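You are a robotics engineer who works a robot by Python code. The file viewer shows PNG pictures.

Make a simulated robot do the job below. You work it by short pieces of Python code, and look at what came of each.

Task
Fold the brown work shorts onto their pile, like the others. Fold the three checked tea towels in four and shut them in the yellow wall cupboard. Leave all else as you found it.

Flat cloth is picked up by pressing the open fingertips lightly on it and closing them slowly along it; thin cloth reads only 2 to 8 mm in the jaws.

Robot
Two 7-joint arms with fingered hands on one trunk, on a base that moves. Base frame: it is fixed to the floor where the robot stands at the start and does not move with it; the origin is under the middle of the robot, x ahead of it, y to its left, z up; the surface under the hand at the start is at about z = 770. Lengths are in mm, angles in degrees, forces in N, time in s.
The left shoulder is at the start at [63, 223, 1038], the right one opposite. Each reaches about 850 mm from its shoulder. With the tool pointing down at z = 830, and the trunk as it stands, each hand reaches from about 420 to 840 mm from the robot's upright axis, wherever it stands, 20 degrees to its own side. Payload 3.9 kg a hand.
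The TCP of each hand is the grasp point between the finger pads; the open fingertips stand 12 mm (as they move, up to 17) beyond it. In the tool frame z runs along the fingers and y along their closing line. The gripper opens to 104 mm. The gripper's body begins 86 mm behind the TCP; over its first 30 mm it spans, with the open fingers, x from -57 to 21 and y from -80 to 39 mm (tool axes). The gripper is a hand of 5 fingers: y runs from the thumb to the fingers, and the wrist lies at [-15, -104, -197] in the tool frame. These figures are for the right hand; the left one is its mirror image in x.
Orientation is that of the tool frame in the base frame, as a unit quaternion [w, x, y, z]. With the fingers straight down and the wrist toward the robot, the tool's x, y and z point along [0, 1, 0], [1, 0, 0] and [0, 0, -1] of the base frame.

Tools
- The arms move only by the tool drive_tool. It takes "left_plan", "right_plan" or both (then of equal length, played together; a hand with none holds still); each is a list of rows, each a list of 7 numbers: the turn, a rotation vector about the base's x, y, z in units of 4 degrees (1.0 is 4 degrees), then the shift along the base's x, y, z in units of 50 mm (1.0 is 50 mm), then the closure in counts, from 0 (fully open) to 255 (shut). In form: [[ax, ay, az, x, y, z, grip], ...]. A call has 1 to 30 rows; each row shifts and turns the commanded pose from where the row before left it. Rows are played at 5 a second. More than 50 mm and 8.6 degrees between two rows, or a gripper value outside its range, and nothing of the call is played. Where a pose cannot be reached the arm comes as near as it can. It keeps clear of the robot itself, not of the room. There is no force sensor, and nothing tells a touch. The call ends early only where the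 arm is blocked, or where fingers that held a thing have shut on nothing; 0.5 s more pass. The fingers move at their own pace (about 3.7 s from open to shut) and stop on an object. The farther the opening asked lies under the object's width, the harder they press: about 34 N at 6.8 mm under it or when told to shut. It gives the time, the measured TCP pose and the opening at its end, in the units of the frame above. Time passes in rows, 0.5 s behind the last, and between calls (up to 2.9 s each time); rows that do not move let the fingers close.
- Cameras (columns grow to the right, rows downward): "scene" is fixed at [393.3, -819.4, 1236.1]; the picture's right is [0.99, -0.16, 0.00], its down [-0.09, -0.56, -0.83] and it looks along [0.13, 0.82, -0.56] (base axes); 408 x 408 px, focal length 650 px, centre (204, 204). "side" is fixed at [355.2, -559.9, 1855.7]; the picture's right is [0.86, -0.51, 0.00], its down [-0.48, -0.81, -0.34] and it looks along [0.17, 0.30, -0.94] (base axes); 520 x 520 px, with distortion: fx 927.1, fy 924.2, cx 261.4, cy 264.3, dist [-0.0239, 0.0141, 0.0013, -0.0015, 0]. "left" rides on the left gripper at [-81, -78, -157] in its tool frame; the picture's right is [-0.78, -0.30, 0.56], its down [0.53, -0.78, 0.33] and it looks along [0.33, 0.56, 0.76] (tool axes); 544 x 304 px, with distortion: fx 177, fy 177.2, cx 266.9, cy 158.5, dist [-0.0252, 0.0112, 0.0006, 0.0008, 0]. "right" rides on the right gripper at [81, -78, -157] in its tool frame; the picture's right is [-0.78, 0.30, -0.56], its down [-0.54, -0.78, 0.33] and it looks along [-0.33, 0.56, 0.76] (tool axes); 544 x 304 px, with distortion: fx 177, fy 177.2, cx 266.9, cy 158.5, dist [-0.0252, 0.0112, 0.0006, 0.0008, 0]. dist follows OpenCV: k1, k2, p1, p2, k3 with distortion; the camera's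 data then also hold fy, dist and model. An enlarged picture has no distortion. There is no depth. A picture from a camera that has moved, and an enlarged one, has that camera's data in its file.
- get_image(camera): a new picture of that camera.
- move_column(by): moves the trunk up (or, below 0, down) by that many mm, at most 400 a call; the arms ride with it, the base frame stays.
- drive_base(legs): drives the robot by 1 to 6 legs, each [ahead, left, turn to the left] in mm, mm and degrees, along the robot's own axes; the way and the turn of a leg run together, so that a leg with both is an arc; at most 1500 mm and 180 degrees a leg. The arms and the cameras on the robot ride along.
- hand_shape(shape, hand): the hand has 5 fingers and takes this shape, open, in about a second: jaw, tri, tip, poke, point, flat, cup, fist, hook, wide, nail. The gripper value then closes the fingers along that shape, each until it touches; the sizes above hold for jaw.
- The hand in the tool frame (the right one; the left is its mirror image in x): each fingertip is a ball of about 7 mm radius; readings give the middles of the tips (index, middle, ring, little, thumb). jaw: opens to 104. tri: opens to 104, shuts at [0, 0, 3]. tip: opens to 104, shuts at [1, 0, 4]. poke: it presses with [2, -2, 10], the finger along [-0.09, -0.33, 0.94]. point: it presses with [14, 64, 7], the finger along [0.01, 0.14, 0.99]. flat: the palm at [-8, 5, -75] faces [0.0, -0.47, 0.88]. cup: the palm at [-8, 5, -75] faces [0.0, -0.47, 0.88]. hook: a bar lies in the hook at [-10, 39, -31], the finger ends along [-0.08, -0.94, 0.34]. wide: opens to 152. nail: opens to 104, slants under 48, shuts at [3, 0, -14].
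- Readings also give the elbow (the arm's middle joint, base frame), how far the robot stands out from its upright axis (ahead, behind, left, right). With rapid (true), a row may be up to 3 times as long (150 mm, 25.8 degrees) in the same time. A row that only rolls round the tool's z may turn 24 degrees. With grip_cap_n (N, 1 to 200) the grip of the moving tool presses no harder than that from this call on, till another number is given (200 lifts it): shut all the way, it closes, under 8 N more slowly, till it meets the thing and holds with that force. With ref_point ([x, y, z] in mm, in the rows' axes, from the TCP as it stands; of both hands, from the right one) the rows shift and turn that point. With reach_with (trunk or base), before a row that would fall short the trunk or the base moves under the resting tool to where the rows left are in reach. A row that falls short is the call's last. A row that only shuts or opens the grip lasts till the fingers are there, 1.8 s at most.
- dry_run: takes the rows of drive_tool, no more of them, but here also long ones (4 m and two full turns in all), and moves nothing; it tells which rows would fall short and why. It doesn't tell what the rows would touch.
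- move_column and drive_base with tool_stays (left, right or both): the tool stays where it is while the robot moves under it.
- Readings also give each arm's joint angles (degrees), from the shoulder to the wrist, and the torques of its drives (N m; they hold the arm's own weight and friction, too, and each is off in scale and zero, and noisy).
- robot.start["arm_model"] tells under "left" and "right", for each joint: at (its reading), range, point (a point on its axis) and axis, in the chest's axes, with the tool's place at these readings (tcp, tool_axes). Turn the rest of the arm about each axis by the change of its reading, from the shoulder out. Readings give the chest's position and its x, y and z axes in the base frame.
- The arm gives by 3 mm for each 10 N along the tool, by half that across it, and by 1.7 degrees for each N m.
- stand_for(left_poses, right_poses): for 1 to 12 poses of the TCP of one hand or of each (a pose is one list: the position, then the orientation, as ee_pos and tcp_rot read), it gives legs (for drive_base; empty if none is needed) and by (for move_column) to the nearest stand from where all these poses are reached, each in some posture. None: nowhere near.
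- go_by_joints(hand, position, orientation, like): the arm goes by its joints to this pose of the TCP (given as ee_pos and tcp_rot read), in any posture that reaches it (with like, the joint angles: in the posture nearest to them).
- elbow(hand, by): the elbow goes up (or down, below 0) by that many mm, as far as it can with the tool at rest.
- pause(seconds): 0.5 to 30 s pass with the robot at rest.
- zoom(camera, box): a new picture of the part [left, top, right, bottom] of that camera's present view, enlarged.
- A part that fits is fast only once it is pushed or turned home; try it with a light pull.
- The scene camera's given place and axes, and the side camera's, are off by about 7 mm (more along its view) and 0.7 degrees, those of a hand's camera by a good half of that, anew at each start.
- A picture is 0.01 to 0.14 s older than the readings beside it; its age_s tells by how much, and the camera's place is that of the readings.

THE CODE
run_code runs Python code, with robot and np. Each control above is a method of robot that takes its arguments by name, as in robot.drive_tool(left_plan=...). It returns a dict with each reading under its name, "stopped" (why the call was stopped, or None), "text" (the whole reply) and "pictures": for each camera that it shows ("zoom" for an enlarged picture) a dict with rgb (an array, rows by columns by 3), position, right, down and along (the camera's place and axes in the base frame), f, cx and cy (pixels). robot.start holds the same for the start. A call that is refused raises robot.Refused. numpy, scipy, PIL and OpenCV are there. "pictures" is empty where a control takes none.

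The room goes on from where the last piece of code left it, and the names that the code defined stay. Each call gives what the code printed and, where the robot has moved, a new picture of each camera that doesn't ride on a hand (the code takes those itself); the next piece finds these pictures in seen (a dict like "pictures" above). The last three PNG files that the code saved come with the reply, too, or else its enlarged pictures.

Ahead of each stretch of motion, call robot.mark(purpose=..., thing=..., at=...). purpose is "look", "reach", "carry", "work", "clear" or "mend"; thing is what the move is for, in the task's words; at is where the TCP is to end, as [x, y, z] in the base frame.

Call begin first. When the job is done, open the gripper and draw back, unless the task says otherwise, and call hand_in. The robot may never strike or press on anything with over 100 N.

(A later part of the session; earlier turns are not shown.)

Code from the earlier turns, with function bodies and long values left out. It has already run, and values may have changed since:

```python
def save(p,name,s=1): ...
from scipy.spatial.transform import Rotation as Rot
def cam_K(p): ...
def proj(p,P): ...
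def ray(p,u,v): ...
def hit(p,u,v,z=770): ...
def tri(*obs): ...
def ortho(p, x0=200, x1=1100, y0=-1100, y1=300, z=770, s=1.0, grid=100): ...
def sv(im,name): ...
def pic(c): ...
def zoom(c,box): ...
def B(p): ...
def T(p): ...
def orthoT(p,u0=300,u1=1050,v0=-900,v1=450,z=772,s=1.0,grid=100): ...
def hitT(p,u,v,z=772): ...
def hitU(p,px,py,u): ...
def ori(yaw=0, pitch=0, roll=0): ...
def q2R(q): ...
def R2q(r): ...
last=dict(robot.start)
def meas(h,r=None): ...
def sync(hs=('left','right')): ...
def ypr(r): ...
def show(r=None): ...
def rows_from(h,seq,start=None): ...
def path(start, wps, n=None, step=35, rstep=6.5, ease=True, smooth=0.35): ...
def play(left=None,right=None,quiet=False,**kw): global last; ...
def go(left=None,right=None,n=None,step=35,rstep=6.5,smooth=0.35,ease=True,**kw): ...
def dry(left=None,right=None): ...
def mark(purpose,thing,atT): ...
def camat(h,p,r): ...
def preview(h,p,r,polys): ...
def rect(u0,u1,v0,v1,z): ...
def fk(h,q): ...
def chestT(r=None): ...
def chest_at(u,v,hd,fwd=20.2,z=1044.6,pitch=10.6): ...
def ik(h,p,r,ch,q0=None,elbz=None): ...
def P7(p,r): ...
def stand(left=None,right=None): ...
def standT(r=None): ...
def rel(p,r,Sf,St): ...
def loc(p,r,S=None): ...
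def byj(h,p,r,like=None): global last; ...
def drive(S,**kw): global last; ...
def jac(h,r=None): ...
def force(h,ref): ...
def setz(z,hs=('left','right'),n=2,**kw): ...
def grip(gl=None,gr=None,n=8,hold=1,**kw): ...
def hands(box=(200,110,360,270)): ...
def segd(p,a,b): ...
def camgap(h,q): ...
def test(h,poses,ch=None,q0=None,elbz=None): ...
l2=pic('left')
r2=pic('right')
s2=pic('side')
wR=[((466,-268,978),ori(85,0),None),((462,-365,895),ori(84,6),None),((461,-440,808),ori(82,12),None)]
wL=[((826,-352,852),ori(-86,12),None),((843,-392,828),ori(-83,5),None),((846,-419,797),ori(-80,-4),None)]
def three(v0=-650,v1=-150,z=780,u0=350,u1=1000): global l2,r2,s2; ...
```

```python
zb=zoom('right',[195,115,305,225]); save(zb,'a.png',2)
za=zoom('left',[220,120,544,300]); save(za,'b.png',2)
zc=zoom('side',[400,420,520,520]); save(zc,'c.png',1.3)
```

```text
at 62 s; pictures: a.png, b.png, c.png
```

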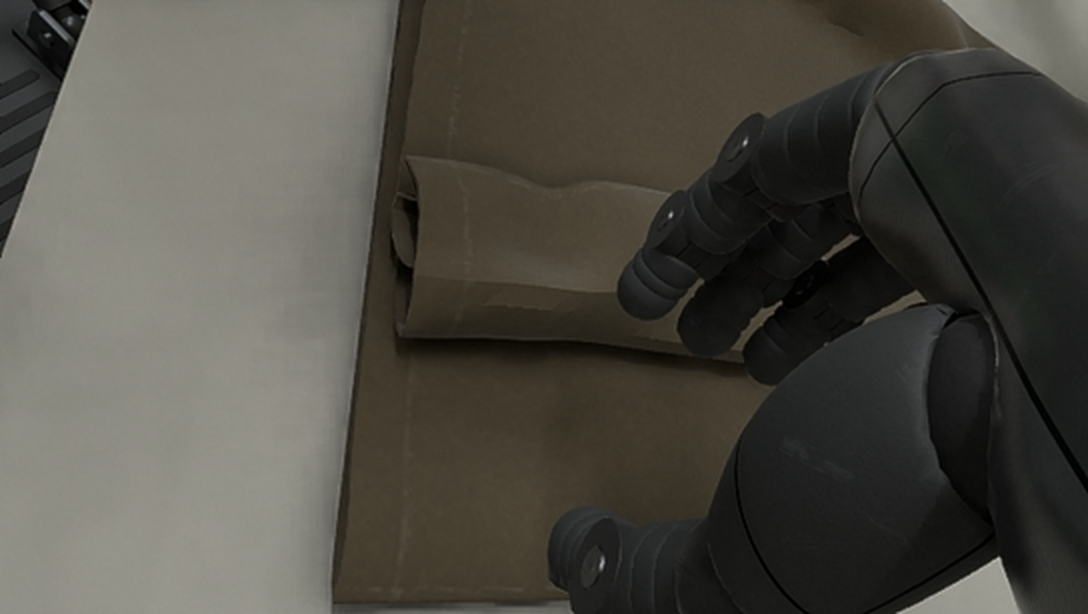

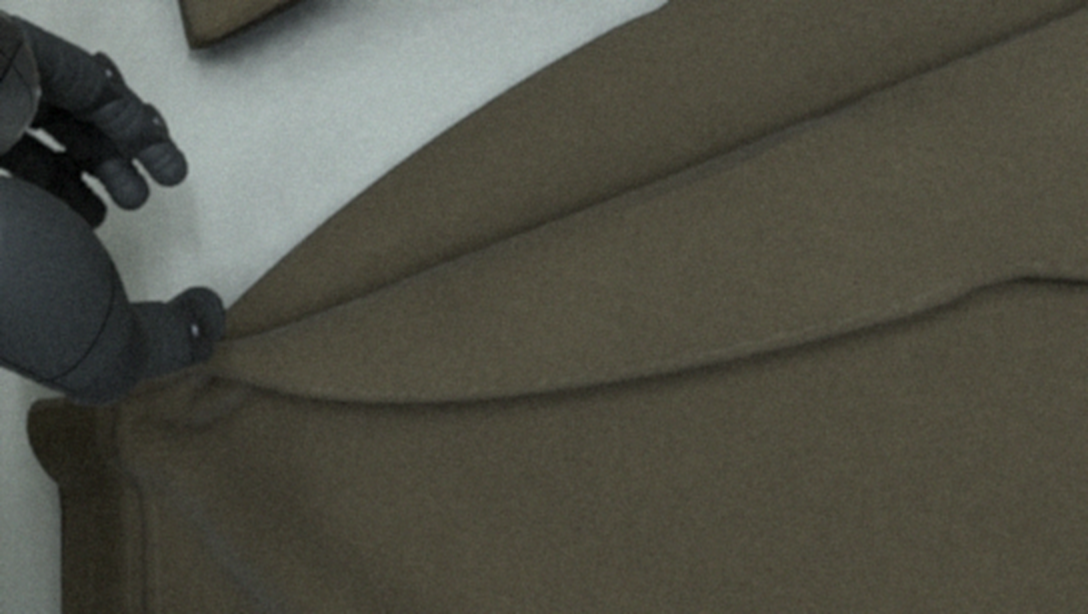

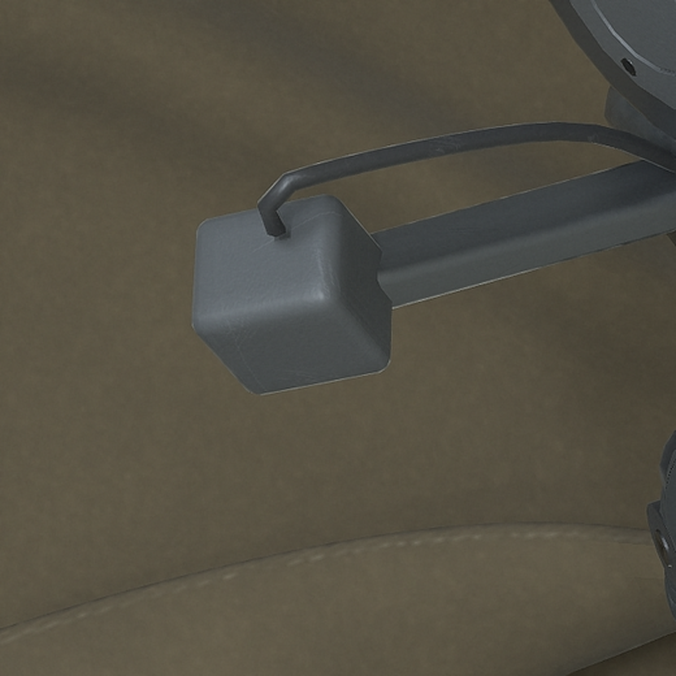

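```python
wL=[((700,-405,825),ori(-82,0),235),((688,-395,800),ori(-85,0),235),((688,-397,791),ori(-85,0),235)]
wR=[((480,-430,830),ori(82,0),235),((482,-412,803),ori(82,0),235),((482,-416,792),ori(82,0),235)]
test('left',wL+[((688,-510,789),ori(-85,0))]); test('right',wR+[((482,-550,789),ori(70,0))])
mark('work','brown shorts: smooth the outer edge',(482,-550,789))
go(left=wL,right=wR,n=9)
ref=last
go(left=[((688,-455,790),None,None)],right=[((482,-485,790),ori(76,0),None)],n=5,ease=False)
print(force('left',ref),force('right',ref))
three()
```

```text
left [ 700 -405  825] e 0.0 q [ 92.1  37.  -80.2  91.6  79.  -58.1   6.9] elb [669.3   1.1 999. ] wr [ 700.3 -299.5 1022.2] cam 107
   left [ 688 -395  800] e 0.0 q [ 89.4  38.7 -81.   94.2  78.5 -55.6   4.5] elb [667.5  12.1 987. ] wr [ 693.8 -289.6  997.2] cam 107
   left [ 688 -397  791] e 0.0 q [ 88.6  38.3 -81.4  93.7  77.8 -54.7   4.4] elb [666.9  10.1 982.8] wr [ 693.8 -291.6  988.2] cam 107
   left [ 688 -510  789] e 0.0 q [ 90.4  17.9 -81.7  69.7  78.9 -54.4   0.1] elb [ 648.4 -105.1  982.6] wr [ 693.8 -404.6  986.2] cam 107
   right [ 480 -430  830] e 0.0 q [ 73.   31.5 -54.6 103.3  99.8 -90.3 -49.4] elb [ 220.4 -642.4  913.8] wr [ 480.3 -535.4 1027.2] cam 77
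   right [ 482 -412  803] e 0.0 q [ 70.3  30.1 -56.8 104.2  96.4 -87.4 -49.2] elb [ 221.7 -634.8  899.3] wr [ 482.3 -517.4 1000.2] cam 79
   right [ 482 -416  792] e 0.0 q [ 69.2  30.6 -57.1 103.6  95.8 -86.9 -50.8] elb [ 217.4 -634.6  895.1] wr [ 482.3 -521.4  989.2] cam 78
   right [ 482 -550  789] e 0.0 q [ 69.   40.9 -51.5  91.5  99.2 -88.2 -60.8] elb [ 166.4 -660.9  912.8] wr [ 460.4 -653.2  986.2] cam 67
t 64.7 stopped: None
  left [ 689.  -395.8  790.1] ypr [-84.8   0.1   0. ] w 8.8 err [ 1.   1.2 -0.9] elb [664.5  12.8 986. ] q [ 88.9  38.8 -81.9  94.   78.1 -54.2   4.5]
  right [ 481.9 -414.8  792.5] ypr [82. -0.  0.] w 10.8 err [-0.1  1.2  0.5] elb [ 217.2 -633.6  894. ] q [ 69.1  30.1 -56.7 103.7  95.4 -87.3 -50.2]
  base [ 166.7 -145.5] -34.3 chest [ 185.2 -161.3 1044.1] trunk [-163.0, 228.0]
t 66.3 stopped: None
  left [ 688.7 -453.6  789.8] ypr [-84.8  -0.    0. ] w 8.0 err [ 0.7  1.4 -0.2] elb [661.5 -45.3 986. ] q [ 90.3  28.7 -82.8  83.1  78.4 -54.1   3.8]
  right [ 482.1 -484.5  790.7] ypr [76.1 -0.1  0.1] w 7.5 err [0.1 0.5 0.7] elb [ 186.5 -649.8  902. ] q [ 68.5  36.1 -53.2  98.6  97.2 -88.4 -55.4]
  base [ 166.7 -145.5] -34.3 chest [ 185.  -161.4 1043.9] trunk [-163.0, 228.0]
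[-0.8  1.7 -0.8] [ 1.5  3.1 -0.9]
at 66 s; pictures: scene, side, a.png, b.png, c.png
```

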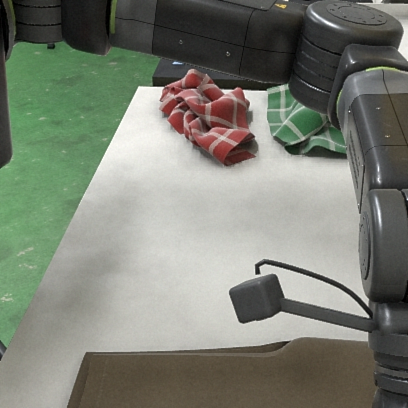

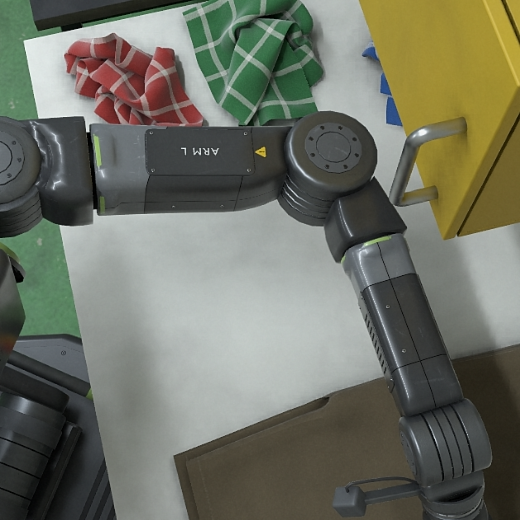

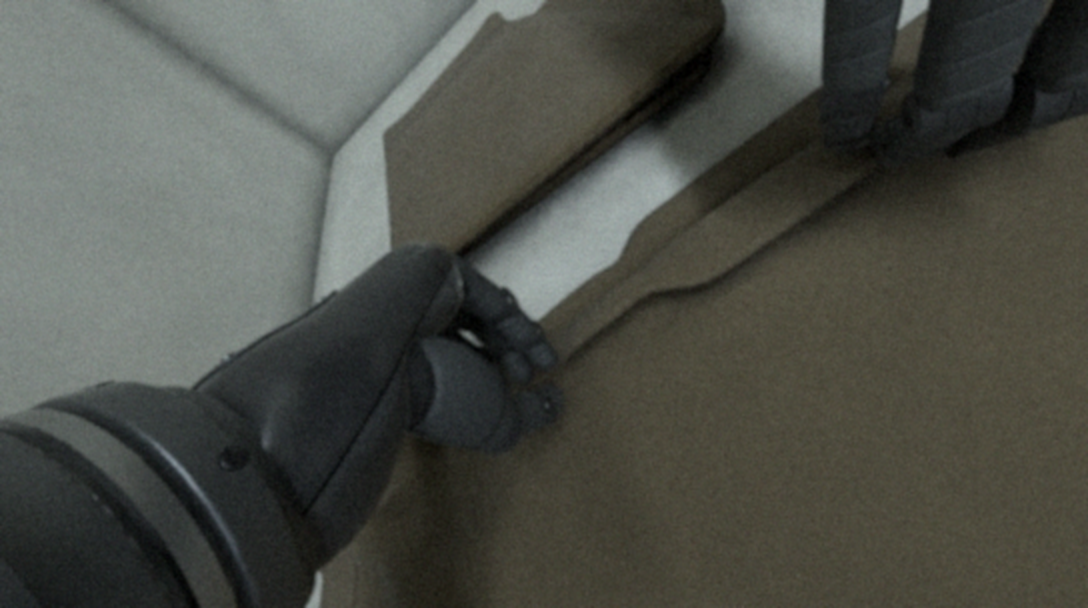

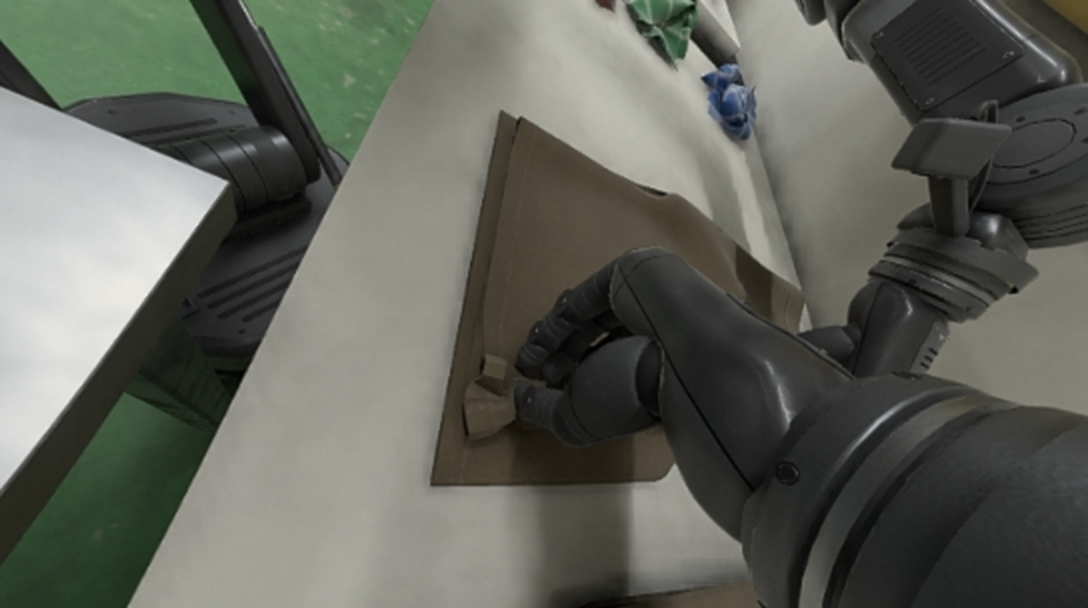

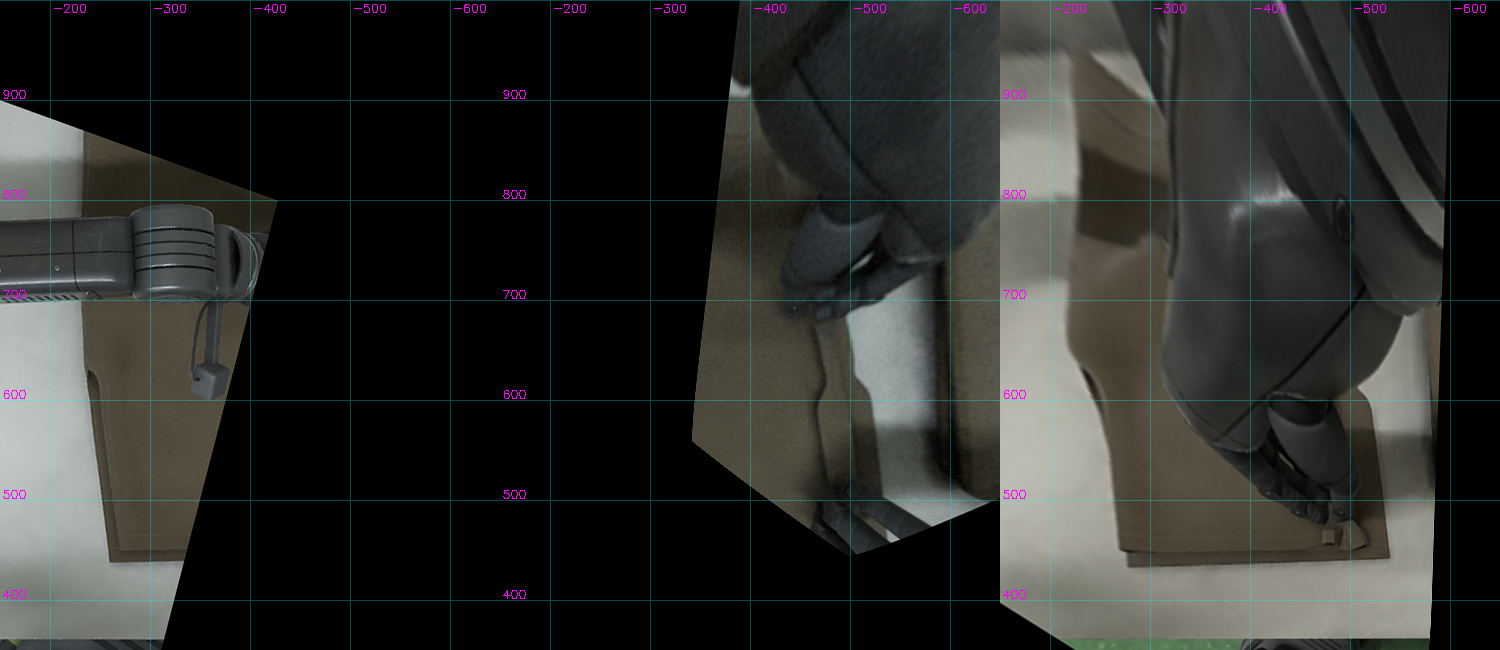

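```python
go(left=[((688,-500,792),ori(-85,-3),None),((688,-520,800),None,None),((690,-470,880),ori(-80,0),None)],right=[((480,-535,792),ori(68,2),None),((478,-555,800),ori(65,2),None),((470,-550,880),ori(62,0),None)],n=10)
three()
zb=zoom('right',[195,115,305,225]); save(zb,'a.png',2)
```

```text
t 68.8 stopped: None
  left [ 690.1 -468.9  878.7] ypr [-80.    0.1   0.1] w 8.2 err [ 0.1  1.1 -1.3] elb [ 662.1  -61.8 1033. ] q [ 99.1  26.1 -80.3  81.9  80.6 -62.   10.7]
  right [ 470.  -549.4  880.3] ypr [62.3  0.   0.3] w 9.2 err [-0.   0.6  0.3] elb [ 161.2 -673.7  947. ] q [ 76.1  43.4 -46.8  97.7 102.8 -92.1 -45.2]
  base [ 166.7 -145.5] -34.3 chest [ 184.7 -161.8 1044.4] trunk [-163.0, 228.0]
at 69 s; pictures: scene, side, b.png, c.png, a.png
```

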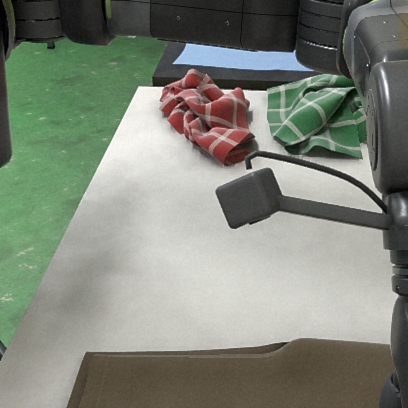

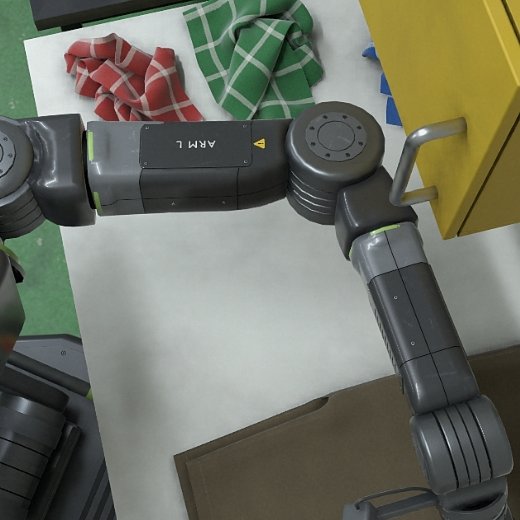

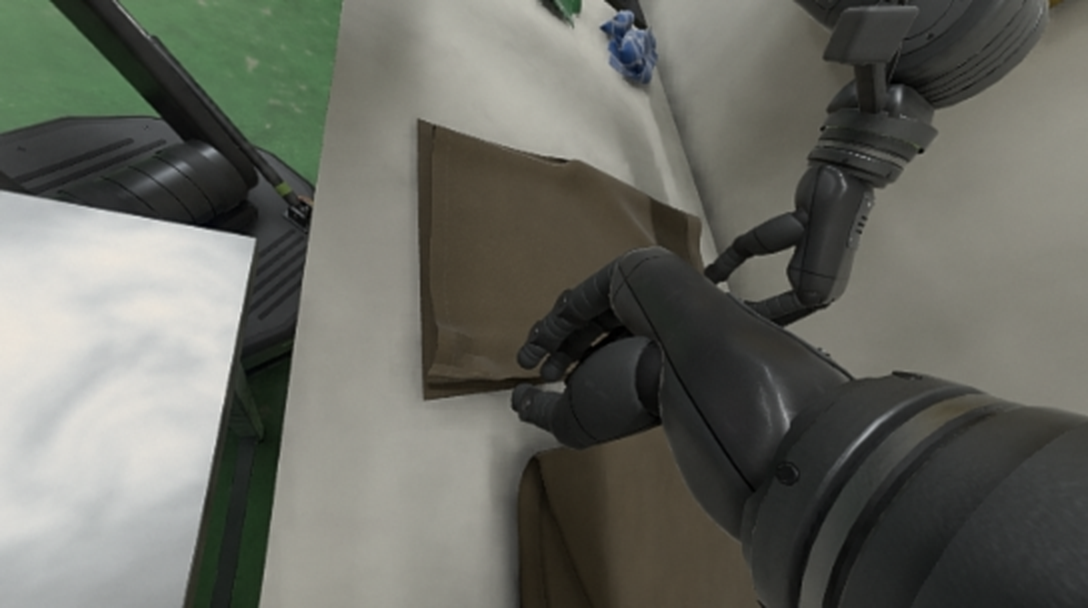

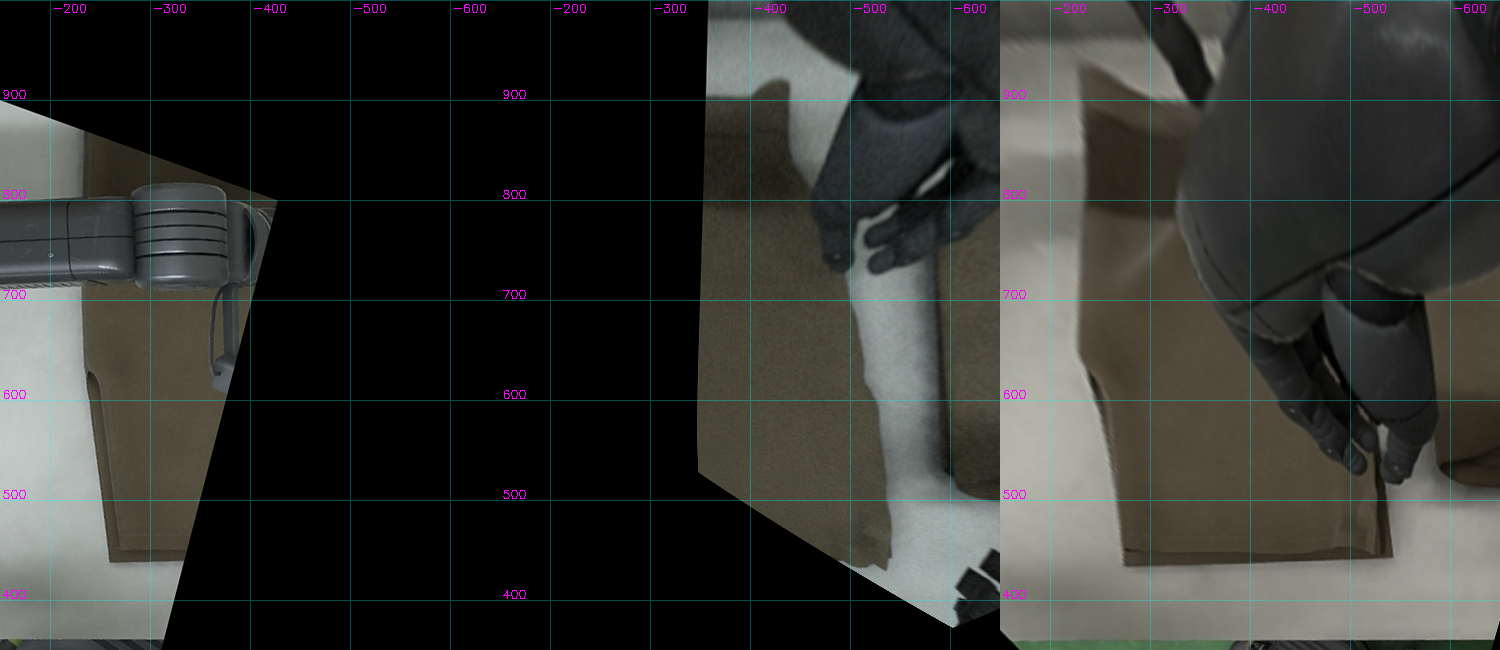

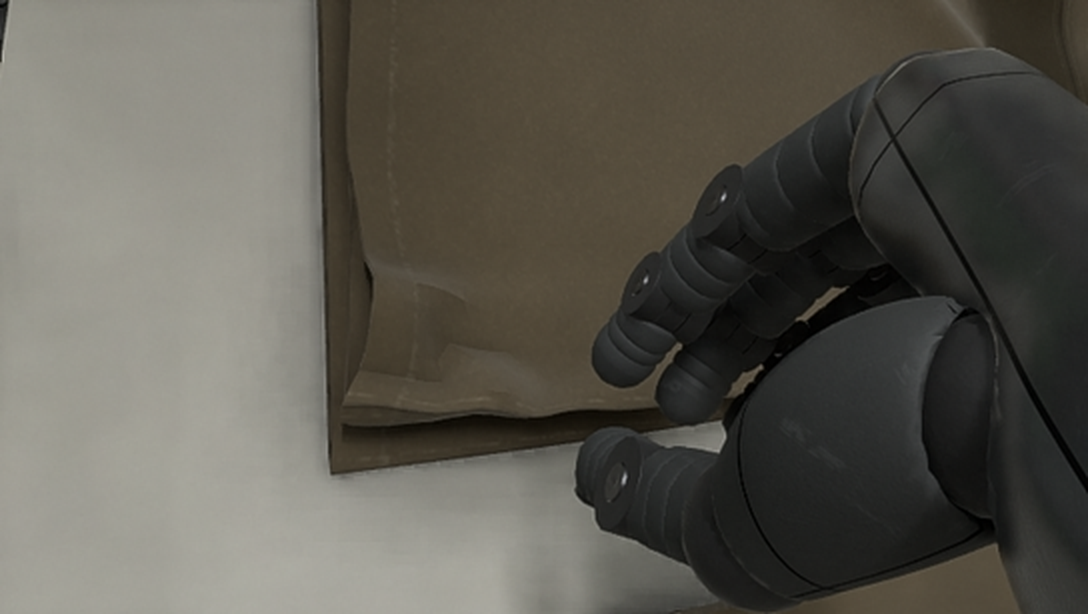

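```python
def boxd(p,lo,hi): return np.linalg.norm(np.maximum(0,np.maximum(np.array(lo)-p,p-np.array(hi))))
CUP=([729,-186,1093],[990,176,1351]); HND=([683,-157,1105],[729,-143,1246])
def clear(h,q,ch,obst=None):
    c,Rc=ch; t,Rm,pts=fk(h,q); P=pts@Rc.T+c
    cam=Rc@(t+Rm@np.array([81 if h=='right' else -81,-78,-157]))+c
    hand=Rc@(t+Rm@np.array([-15 if h=='right' else 15,-15,-100]))+c
    S=[(P[3],72),(P[5],55),(cam,28),(hand,55)]+[(P[3]+(P[5]-P[3])*a,48) for a in (.25,.5,.75)]+[(P[1]+(P[3]-P[1])*a,55) for a in (.3,.6)]
    ob=obst or [CUP,HND]
    dc=min(boxd(p,*o)-r for p,r in S for o in ob)
    dt=min(p[2]-r-772 for p,r in S if (p[0]>361-r or p[1]<-460+r))if any((p[0]>361-r or p[1]<-460+r) for p,r in S) else 999
    return round(dc),round(dt)
def test(h,poses,ch=None,q0=None,elbz=None,obst=None,sub=4):
    ch=ch or chestT(); q=np.array(q0 if q0 is not None else last[h+'_joint angles'])
    t,Rm,_=fk(h,q); cur=(ch[1]@t+ch[0],Rot.from_matrix(ch[1]@Rm),0)
    for x in poses:
        cl=[];cg=[];em=0
        for p,r,_ in path(cur,[(x[0],x[1],0)],sub,ease=False,smooth=0):
            q,e,pts=ik(h,p,r,ch,q,elbz); cl.append(clear(h,q,ch,obst)); cg.append(camgap(h,q)); em=max(em,e)
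        cur=(p,r,0)
        print('  ',h[0],np.round(p),'e',round(em,1),'q',np.round(q),'elb',np.round(pts[3]),'cam',round(min(cg)),'cup/table',np.min(cl,0))
    return q
def pair(c,psi,half,yl,yr,pl=0,pr=None,g=None):
    Rz=Rot.from_euler('z',psi,degrees=True); c=np.array(c,float); pr=pl if pr is None else pr
    return (c+Rz.apply([0,half,0]),ori(psi+yl,pl),g),(c+Rz.apply([0,-half,0]),ori(psi+yr,pr),g)
A=[pair((652,-377,830),0,103,0,20),pair((652,-377,782),0,103,0,20),pair((640,-400,900),-5,103,0,20,10),pair((620,-470,1050),-25,103,0,20,30)]
ql=test('left',[a[0] for a in A]); qr=test('right',[a[1] for a in A])
S2=(205,-178,-62); ch=chest_at(*S2)
print([rel(*x[:2],standT(),S2)[0] for x in A[-1]])
Bq=[pair((660,-800,1050),-80,103,5,20,42),pair((669,-852,1025),-86,103,8,20,45),pair((661,-735,915),-86,103,5,22,42,35),pair((653,-620,822),-86,103,0,25,38,25)]
test('left',[a[0] for a in Bq],ch,ql); test('right',[a[1] for a in Bq],ch,qr);
```

```text
l [ 652. -274.  830.] e 0.0 q [  93.   40.  -83.  124.   51. -110.  110.] elb [ 669.   18. 1003.] cam 107 cup/table [ 17 103]
   l [ 652. -274.  782.] e 0.0 q [  88.   40.  -88.  123.   45. -106.  112.] elb [666.  20. 980.] cam 107 cup/table [41 55]
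   l [ 649. -297.  900.] e 0.0 q [ 106.   35.  -87.  125.   53. -113.  110.] elb [ 670.  -11. 1062.] cam 107 cup/table [-5 84]
   l [ 664. -377. 1050.] e 0.0 q [ 120.   31.  -84.  120.   45. -101.   89.] elb [ 655.  -26. 1134.] cam 107 cup/table [ -9 203]
   r [ 652. -480.  830.] e 0.0 q [ 79.  20. -58.  84.  66. -73.   0.] elb [ 283. -611.  931.] cam 93 cup/table [293  87]
   r [ 652. -480.  782.] e 0.0 q [ 74.  20. -60.  83.  63. -68.  -2.] elb [ 275. -606.  908.] cam 107 cup/table [297  55]
   r [ 631. -503.  900.] e 0.0 q [ 79.  28. -52.  96.  66. -71.   7.] elb [ 246. -639.  939.] cam 107 cup/table [310  71]
   r [ 576. -563. 1050.] e 0.0 q [ 82.  40. -39. 114.  55. -74.  30.] elb [ 187. -673.  970.] cam 107 cup/table [331 101]
[array([ 537.4, -613.6, 1050. ]), array([ 373.6, -738.5, 1050. ])]
   l [ 761. -782. 1050.] e 0.0 q [111.  37. -91.  68.  51. -26.  45.] elb [ 719. -276. 1085.] cam 107 cup/table [ -6 225]
   l [ 772. -845. 1025.] e 0.0 q [107.  25. -94.  44.  77. -12.  18.] elb [ 678. -337. 1071.] cam 107 cup/table [ 34 221]
   l [ 764. -728.  915.] e 0.0 q [ 86.  48. -74.  81.  38. -18.  42.] elb [ 742. -216.  982.] cam 107 cup/table [ 39 138]
   l [ 756. -613.  822.] e 0.0 q [ 69.  65. -71.  97.  33.  -9.  45.] elb [ 750. -109.  962.] cam 107 cup/table [47 65]
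   r [ 559. -818. 1050.] e 0.0 q [ 89.   6. -55.  78.   5. -71.  54.] elb [ 173. -628.  987.] cam 107 cup/table [458 125]
   r [ 566. -859. 1025.] e 0.0 q [ 89.   3. -58.  67.  -4. -66.  60.] elb [ 188. -619.  981.] cam 107 cup/table [464 137]
   r [ 558. -742.  915.] e 0.0 q [ 76.   4. -62.  88.  -5. -83.  64.] elb [ 176. -603.  911.] cam 107 cup/table [399  67]
   r [ 550. -627.  822.] e 0.0 q [ 66.   1. -69.  98.  -6. -94.  68.] elb [ 179. -568.  857.] cam 107 cup/table [341  13]
at 69 s; pictures: none, as the robot has not moved
```

```python
def seqtest(ch,A,ezl,ezr):
    ql=test('left',[A[0][0]],ch,elbz=ezl); qr=test('right',[A[0][1]],ch,elbz=ezr)
    ql=test('left',[a[0] for a in A[1:]],ch,ql); qr=test('right',[a[1] for a in A[1:]],ch,qr)
    return ql,qr
A=[pair((652,-377,830),0,103,-15,20),pair((652,-377,782),0,103,-15,20),pair((645,-400,900),-5,103,-15,20,15),pair((670,-480,1050),-28,103,-10,20,40)]
ql,qr=seqtest(chestT(),A,915,None)
S0=standT()
for a in (0.25,.5,.75,1):
    S=S0+(np.array(S2)-S0)*a; print(S,clear('left',ql,chest_at(*S)))
print([rel(*x[:2],standT(),S2)[0] for x in A[-1]])
Bq=[pair((660,-800,1050),-80,103,0,20,42),pair((669,-852,1025),-86,103,5,20,45),pair((661,-735,915),-86,103,0,22,42,30),pair((653,-620,822),-86,103,-5,25,38,18)]
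test('left',[a[0] for a in Bq],ch,ql); test('right',[a[1] for a in Bq],ch,qr);
```

```text
l [ 652. -274.  830.] e 0.0 q [  71.   40.  -58.  127.   38. -112.   82.] elb [646.  34. 915.] cam 107 cup/table [75 71]
   r [ 652. -480.  830.] e 0.0 q [ 79.  20. -58.  84.  66. -73.   0.] elb [ 283. -611.  931.] cam 93 cup/table [293  87]
   l [ 652. -274.  782.] e 0.0 q [  66.   41.  -62.  126.   32. -107.   83.] elb [636.  47. 896.] cam 107 cup/table [109  52]
   l [ 654. -297.  900.] e 0.0 q [  83.   38.  -65.  132.   33. -113.   83.] elb [663.  15. 965.] cam 107 cup/table [72 62]
   l [ 718. -389. 1050.] e 0.0 q [ 94.  38. -63. 120.  24. -84.  65.] elb [ 670.    8. 1016.] cam 107 cup/table [ 25 138]
   r [ 652. -480.  782.] e 0.0 q [ 74.  20. -60.  83.  63. -68.  -2.] elb [ 275. -606.  908.] cam 107 cup/table [297  55]
   r [ 636. -503.  900.] e 0.0 q [ 76.  29. -50.  98.  64. -66.   7.] elb [ 236. -640.  927.] cam 107 cup/table [313  68]
   r [ 622. -571. 1050.] e 0.0 q [ 76.  35. -38. 112.  40. -65.  31.] elb [ 207. -657.  937.] cam 107 cup/table [333  86]
[ 176.3 -153.6  -41.2] (12, 173)
[ 185.8 -161.7  -48.1] (6, 173)
[ 195.4 -169.9  -55.1] (6, 173)
[ 205. -178.  -62.] (44, 173)
[array([ 580.2, -650.1, 1050. ]), array([ 410. , -766.2, 1050. ])]
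   l [ 761. -782. 1050.] e 0.0 q [ 96.  35. -63.  65.  60. -33.  16.] elb [ 715. -288. 1026.] cam 107 cup/table [ 34 168]
   l [ 772. -845. 1025.] e 0.0 q [ 96.  22. -61.  41.  76. -23.  -9.] elb [ 671. -348. 1023.] cam 107 cup/table [ 64 179]
   l [ 764. -728.  915.] e 0.0 q [ 78.  46. -61.  77.  66. -20.   6.] elb [ 734. -219.  953.] cam 107 cup/table [ 71 109]
   l [ 756. -613.  822.] e 0.0 q [ 65.  64. -64.  93.  89.  -9. -15.] elb [ 747. -110.  949.] cam 107 cup/table [70 65]
   r [ 559. -818. 1050.] e 0.0 q [ 87.   4. -51.  78.   2. -71.  50.] elb [ 181. -621.  973.] cam 107 cup/table [458  96]
   r [ 566. -859. 1025.] e 0.0 q [ 86.   2. -53.  67.  -7. -65.  57.] elb [ 194. -613.  969.] cam 107 cup/table [464 125]
   r [ 558. -742.  915.] e 0.0 q [ 75.   1. -56.  85.  -3. -85.  57.] elb [ 188. -593.  905.] cam 107 cup/table [401  61]
   r [ 550. -627.  822.] e 0.0 q [ 64.  -2. -62.  95.  -2. -96.  61.] elb [ 191. -556.  852.] cam 107 cup/table [341   8]
at 69 s; pictures: none, as the robot has not moved
```

```python
def elbow(h,by):
    global last
    last=robot.elbow(hand=h,by=by); print(last['stopped'],T(last[h+'_elbow']),last[h+'_joint angles'])
mark('reach','middle of the brown shorts',(652,-480,781))
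elbow('left',-90)
a=pair((652,-377,835),0,103,-20,18,g=45); b=pair((652,-377,797),0,103,-20,18,g=45)
test('left',[a[0],b[0]]); test('right',[a[1],b[1]])
go(left=[a[0],b[0]],right=[a[1],b[1]],n=14)
ref=last
three()
```

```text
None [641.6 -91.7 946. ] [81.6, 18.7, -51.1, 81.8, 61.8, -80.4, 4.2]
   l [ 652. -274.  835.] e 0.0 q [  65.   38.  -50.  128.   35. -113.   72.] elb [635.  33. 891.] cam 107 cup/table [71 47]
   l [ 652. -274.  797.] e 0.0 q [  61.   39.  -53.  127.   31. -108.   73.] elb [626.  47. 876.] cam 107 cup/table [108  32]
   r [ 652. -480.  835.] e 0.0 q [ 79.  20. -58.  85.  64. -74.   3.] elb [ 284. -612.  932.] cam 94 cup/table [287  88]
   r [ 652. -480.  797.] e 0.0 q [ 76.  20. -59.  85.  62. -70.   2.] elb [ 277. -609.  914.] cam 107 cup/table [290  70]
t 73.7 stopped: None
  left [ 652.3 -272.5  796.2] ypr [-19.9  -0.1  -0.1] w 86.5 err [ 0.3  1.5 -0.8] elb [633.4  55.8 900. ] q [  65.3   42.3  -58.6  127.5   33.9 -105.    77.5]
  right [ 652.8 -478.6  797.2] ypr [18.  -0.3  0.2] w 86.0 err [0.8 1.4 0.2] elb [ 276.8 -609.1  920. ] q [ 76.6  20.2 -60.8  84.2  63.2 -69.6   2.3]
  base [ 166.7 -145.5] -34.3 chest [ 185.1 -160.7 1044.7] trunk [-163.0, 228.0]
at 74 s; pictures: scene, side, a.png, b.png, c.png
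```

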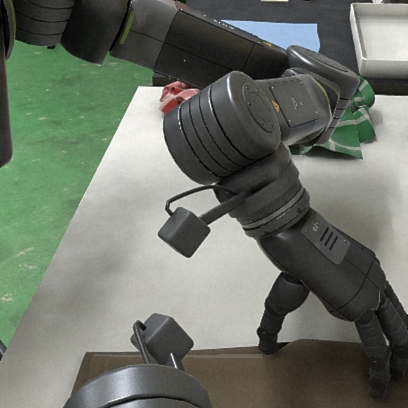

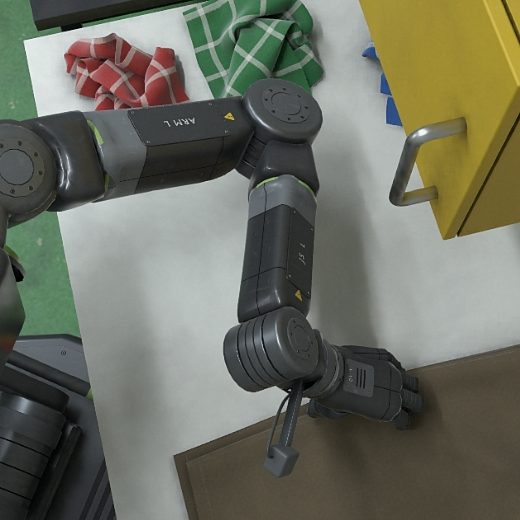

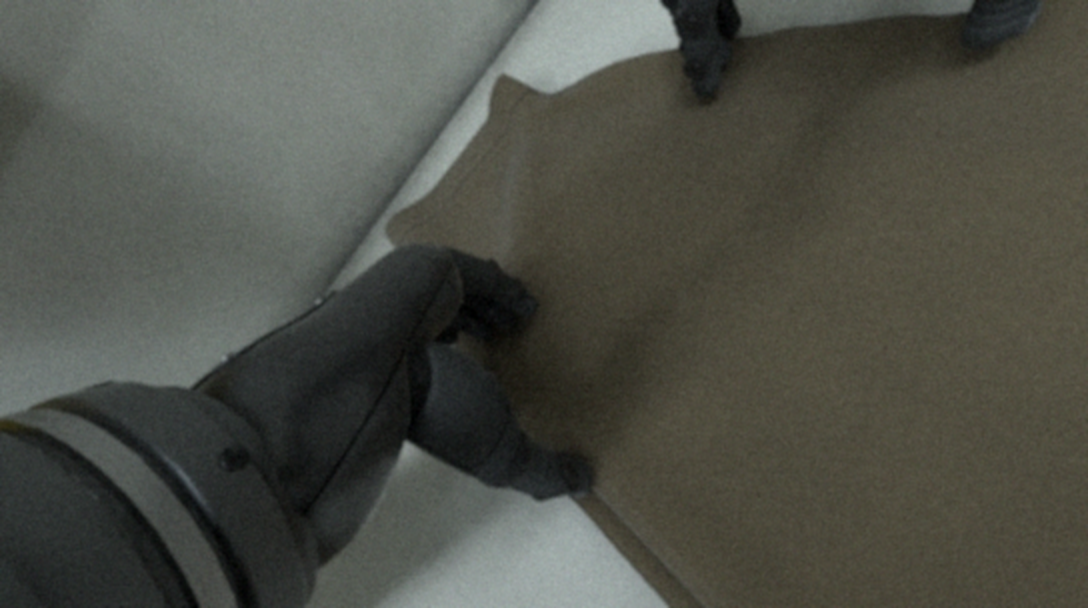

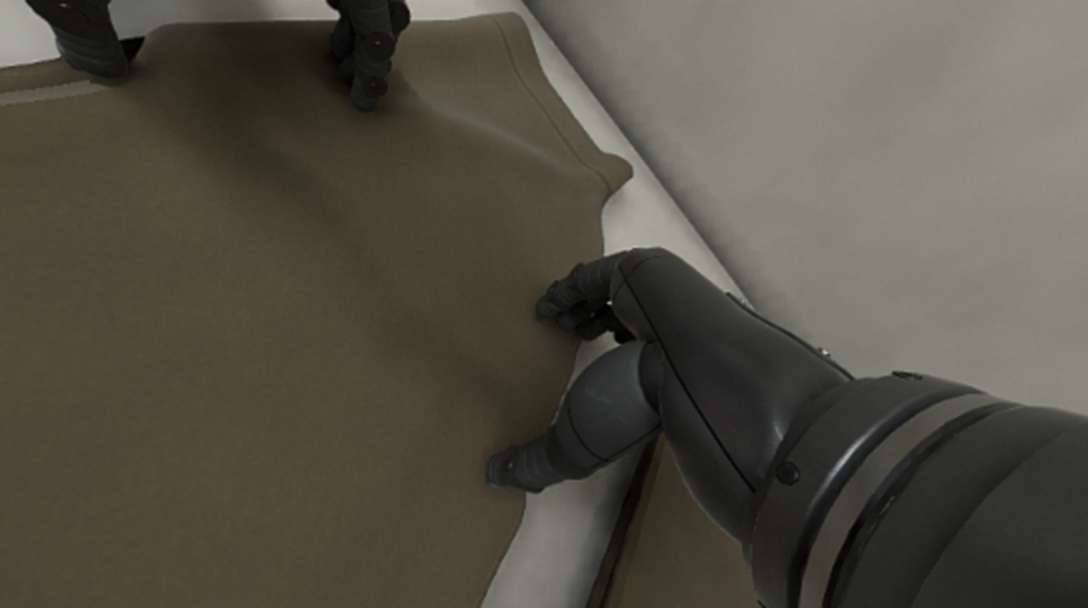

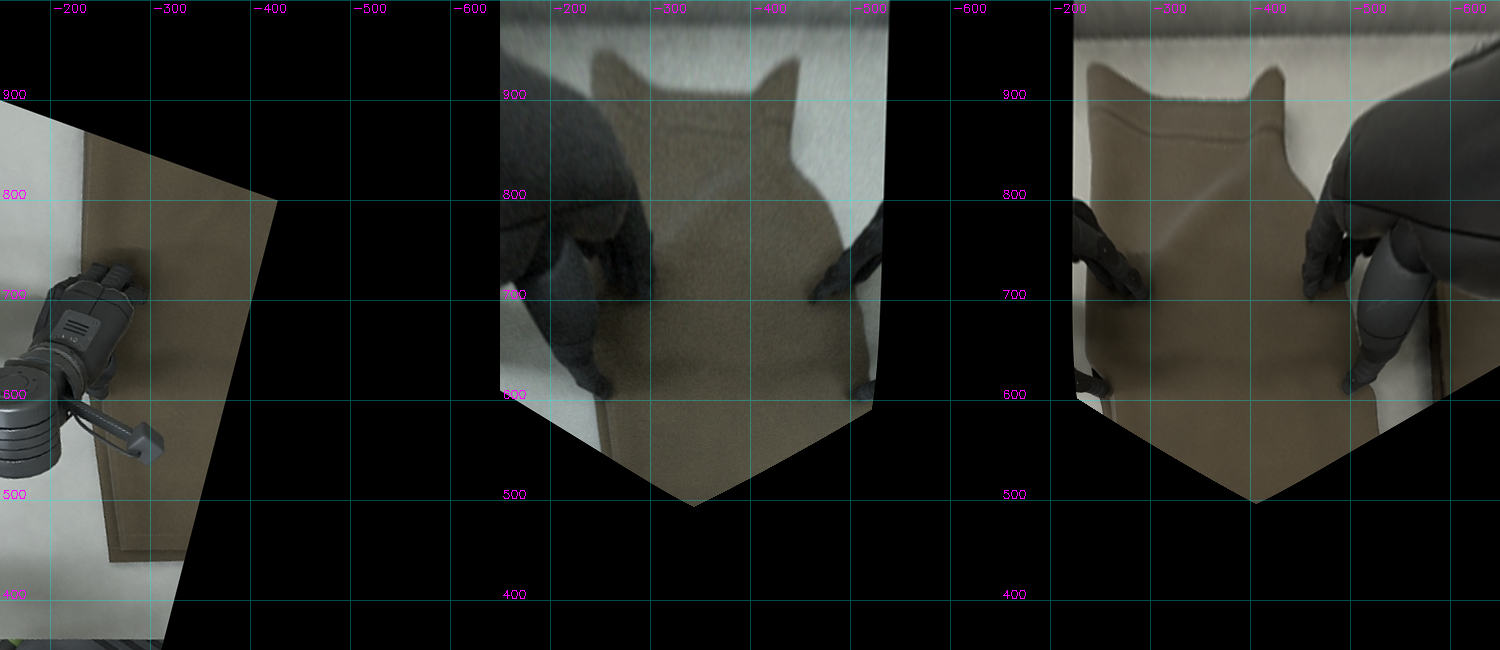

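```python
go(left=[((652,-287,792),None,None),((652,-287,782.5),None,None)],right=[((652,-476,792),None,None),((652,-476,782.5),None,None)],n=4)
print(force('left',ref),force('right',ref))
grip(255,255,n=13,hold=1,grip_cap_n=18)
print(force('left',ref),force('right',ref),last['left_fingertips'],last['right_fingertips'])
l2=pic('left'); r2=pic('right'); save(l2,'a.png',2); save(r2,'b.png',2); hands()
```

```text
t 75.0 stopped: None
  left [ 652.4 -285.   784.8] ypr [-19.6   0.5  -0.1] w 86.0 err [0.4 2.  2.3] elb [631.1  45.8 893. ] q [  64.6   40.2  -60.2  125.2   31.1 -103.9   77.7]
  right [ 652.1 -475.3  785.2] ypr [18.   0.   0.2] w 85.5 err [0.1 0.7 2.7] elb [ 274.3 -607.8  913. ] q [ 75.2  20.1 -61.3  84.2  62.1 -68.2   2.4]
  base [ 166.7 -145.5] -34.3 chest [ 183.8 -160.1 1044.9] trunk [-163.0, 228.0]
[-0.3  3.3  7.5] [-0.6 -1.4  4.8]
t 80.2 stopped: None
  left [ 653.5 -287.2  785. ] ypr [-19.9   0.5  -0.4] w 15.0 err [ 1.5 -0.2  2.5] elb [631.3  44.8 892. ] q [  64.6   40.1  -60.1  125.    31.1 -103.5   77.6]
  right [ 652.8 -474.7  786.1] ypr [18.   0.   0.2] w 13.5 err [0.8 1.3 3.6] elb [ 275.3 -607.5  913. ] q [ 75.3  20.  -61.2  84.2  62.2 -68.3   2.4]
  base [ 166.7 -145.5] -34.3 chest [ 184.3 -160.5 1044.8] trunk [-163.0, 228.0]
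[ 2.5 -2.1  6.9] [1.8 0.4 5.7] [[-5.9, 13.5, 3.9], [10.6, 15.3, 3.1], [28.5, 12.2, 0.8], [42.1, 12.3, -12.2], [-1.9, -5.4, -0.2]] [[6.0, 12.9, 4.6], [-11.4, 14.1, 4.2], [-26.6, 11.3, 1.2], [-42.8, 11.3, -12.1], [2.2, -4.4, 0.5]]
at 80 s; pictures: scene, side, a.png, b.png, h.png
```

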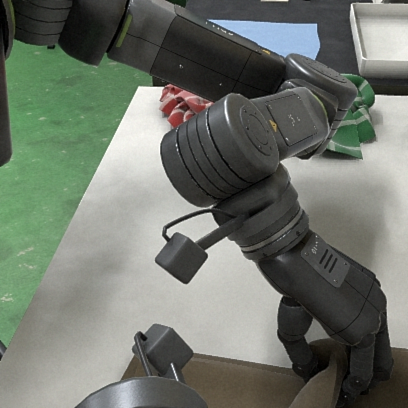

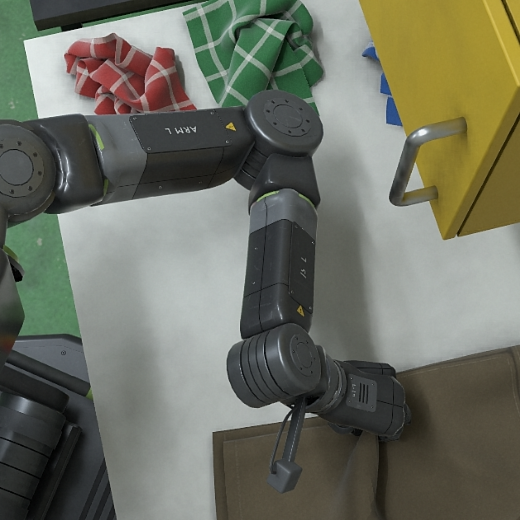

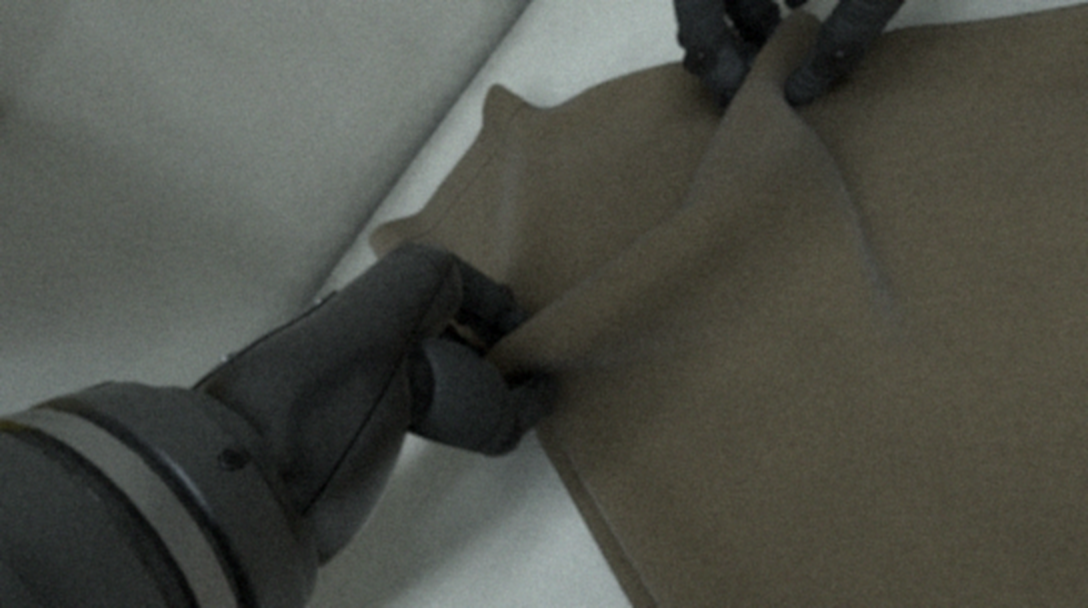

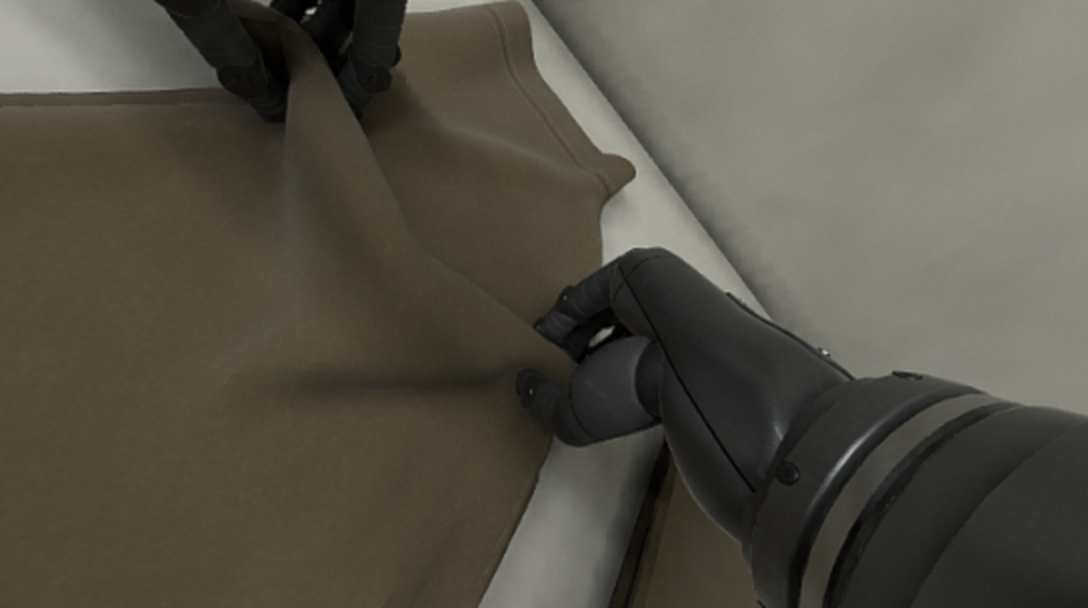

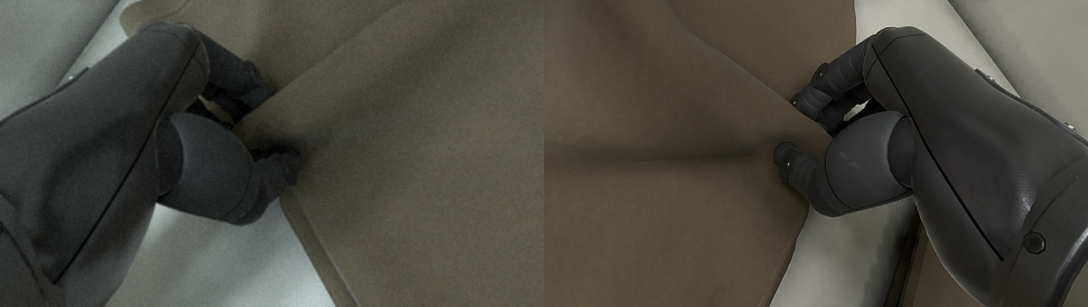

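```python
H=95
A=[pair((652,-383,830),0,H,-20,18,5),pair((655,-410,920),-8,H,-20,18,20),pair((668,-480,1050),-26,H,-15,18,40)]
ql=test('left',[a[0] for a in A]); qr=test('right',[a[1] for a in A])
S0=standT()
for a in (0.25,.5,.75,1):
    S=S0+(np.array(S2)-S0)*a; print(S,clear('left',ql,chest_at(*S)))
mark('carry','brown shorts onto their pile',(550,-627,822))
go(left=[a[0] for a in A],right=[a[1] for a in A],n=14)
l2=pic('left'); r2=pic('right'); save(l2,'a.png',2); save(r2,'b.png',2)
```

```text
l [ 652. -288.  830.] e 0.0 q [  69.   39.  -59.  128.   31. -109.   78.] elb [642.  32. 907.] cam 107 cup/table [115  51]
   l [ 668. -316.  920.] e 0.0 q [  78.   38.  -58.  131.   27. -106.   71.] elb [657.  20. 944.] cam 107 cup/table [91 72]
   l [ 710. -395. 1050.] e 0.0 q [ 88.  35. -55. 120.  23. -85.  59.] elb [667.  -4. 986.] cam 107 cup/table [ 35 112]
   r [ 652. -478.  830.] e 0.0 q [ 77.  23. -58.  89.  64. -68.   3.] elb [ 267. -617.  922.] cam 107 cup/table [300  70]
   r [ 642. -504.  920.] e 0.0 q [ 76.  30. -50. 101.  58. -63.  14.] elb [ 230. -642.  929.] cam 107 cup/table [305  80]
   r [ 626. -565. 1050.] e 0.0 q [ 77.  35. -40. 111.  39. -64.  33.] elb [ 209. -656.  943.] cam 107 cup/table [324  88]
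[ 176.3 -153.6  -41.2] (32, 143)
[ 185.8 -161.7  -48.1] (37, 143)
[ 195.4 -169.9  -55.1] (39, 143)
[ 205. -178.  -62.] (73, 143)
t 84.3 stopped: None
  left [ 709.9 -393.6 1048.5] ypr [-41.1  40.   -0.2] w 9.0 err [ 0.2  1.  -1.5] elb [664.6  -1.8 986. ] q [ 87.4  35.8 -54.5 121.1  23.  -84.6  58.6]
  right [ 627.1 -563.9 1049.9] ypr [-7.9 39.8  0.1] w 8.8 err [ 0.7  1.5 -0.1] elb [ 208.2 -660.1  948. ] q [ 78.7  34.9 -41.3 111.7  39.3 -64.4  34.2]
  base [ 166.7 -145.5] -34.3 chest [ 185.3 -161.7 1043.9] trunk [-163.0, 228.0]
at 85 s; pictures: scene, side, a.png, b.png
```

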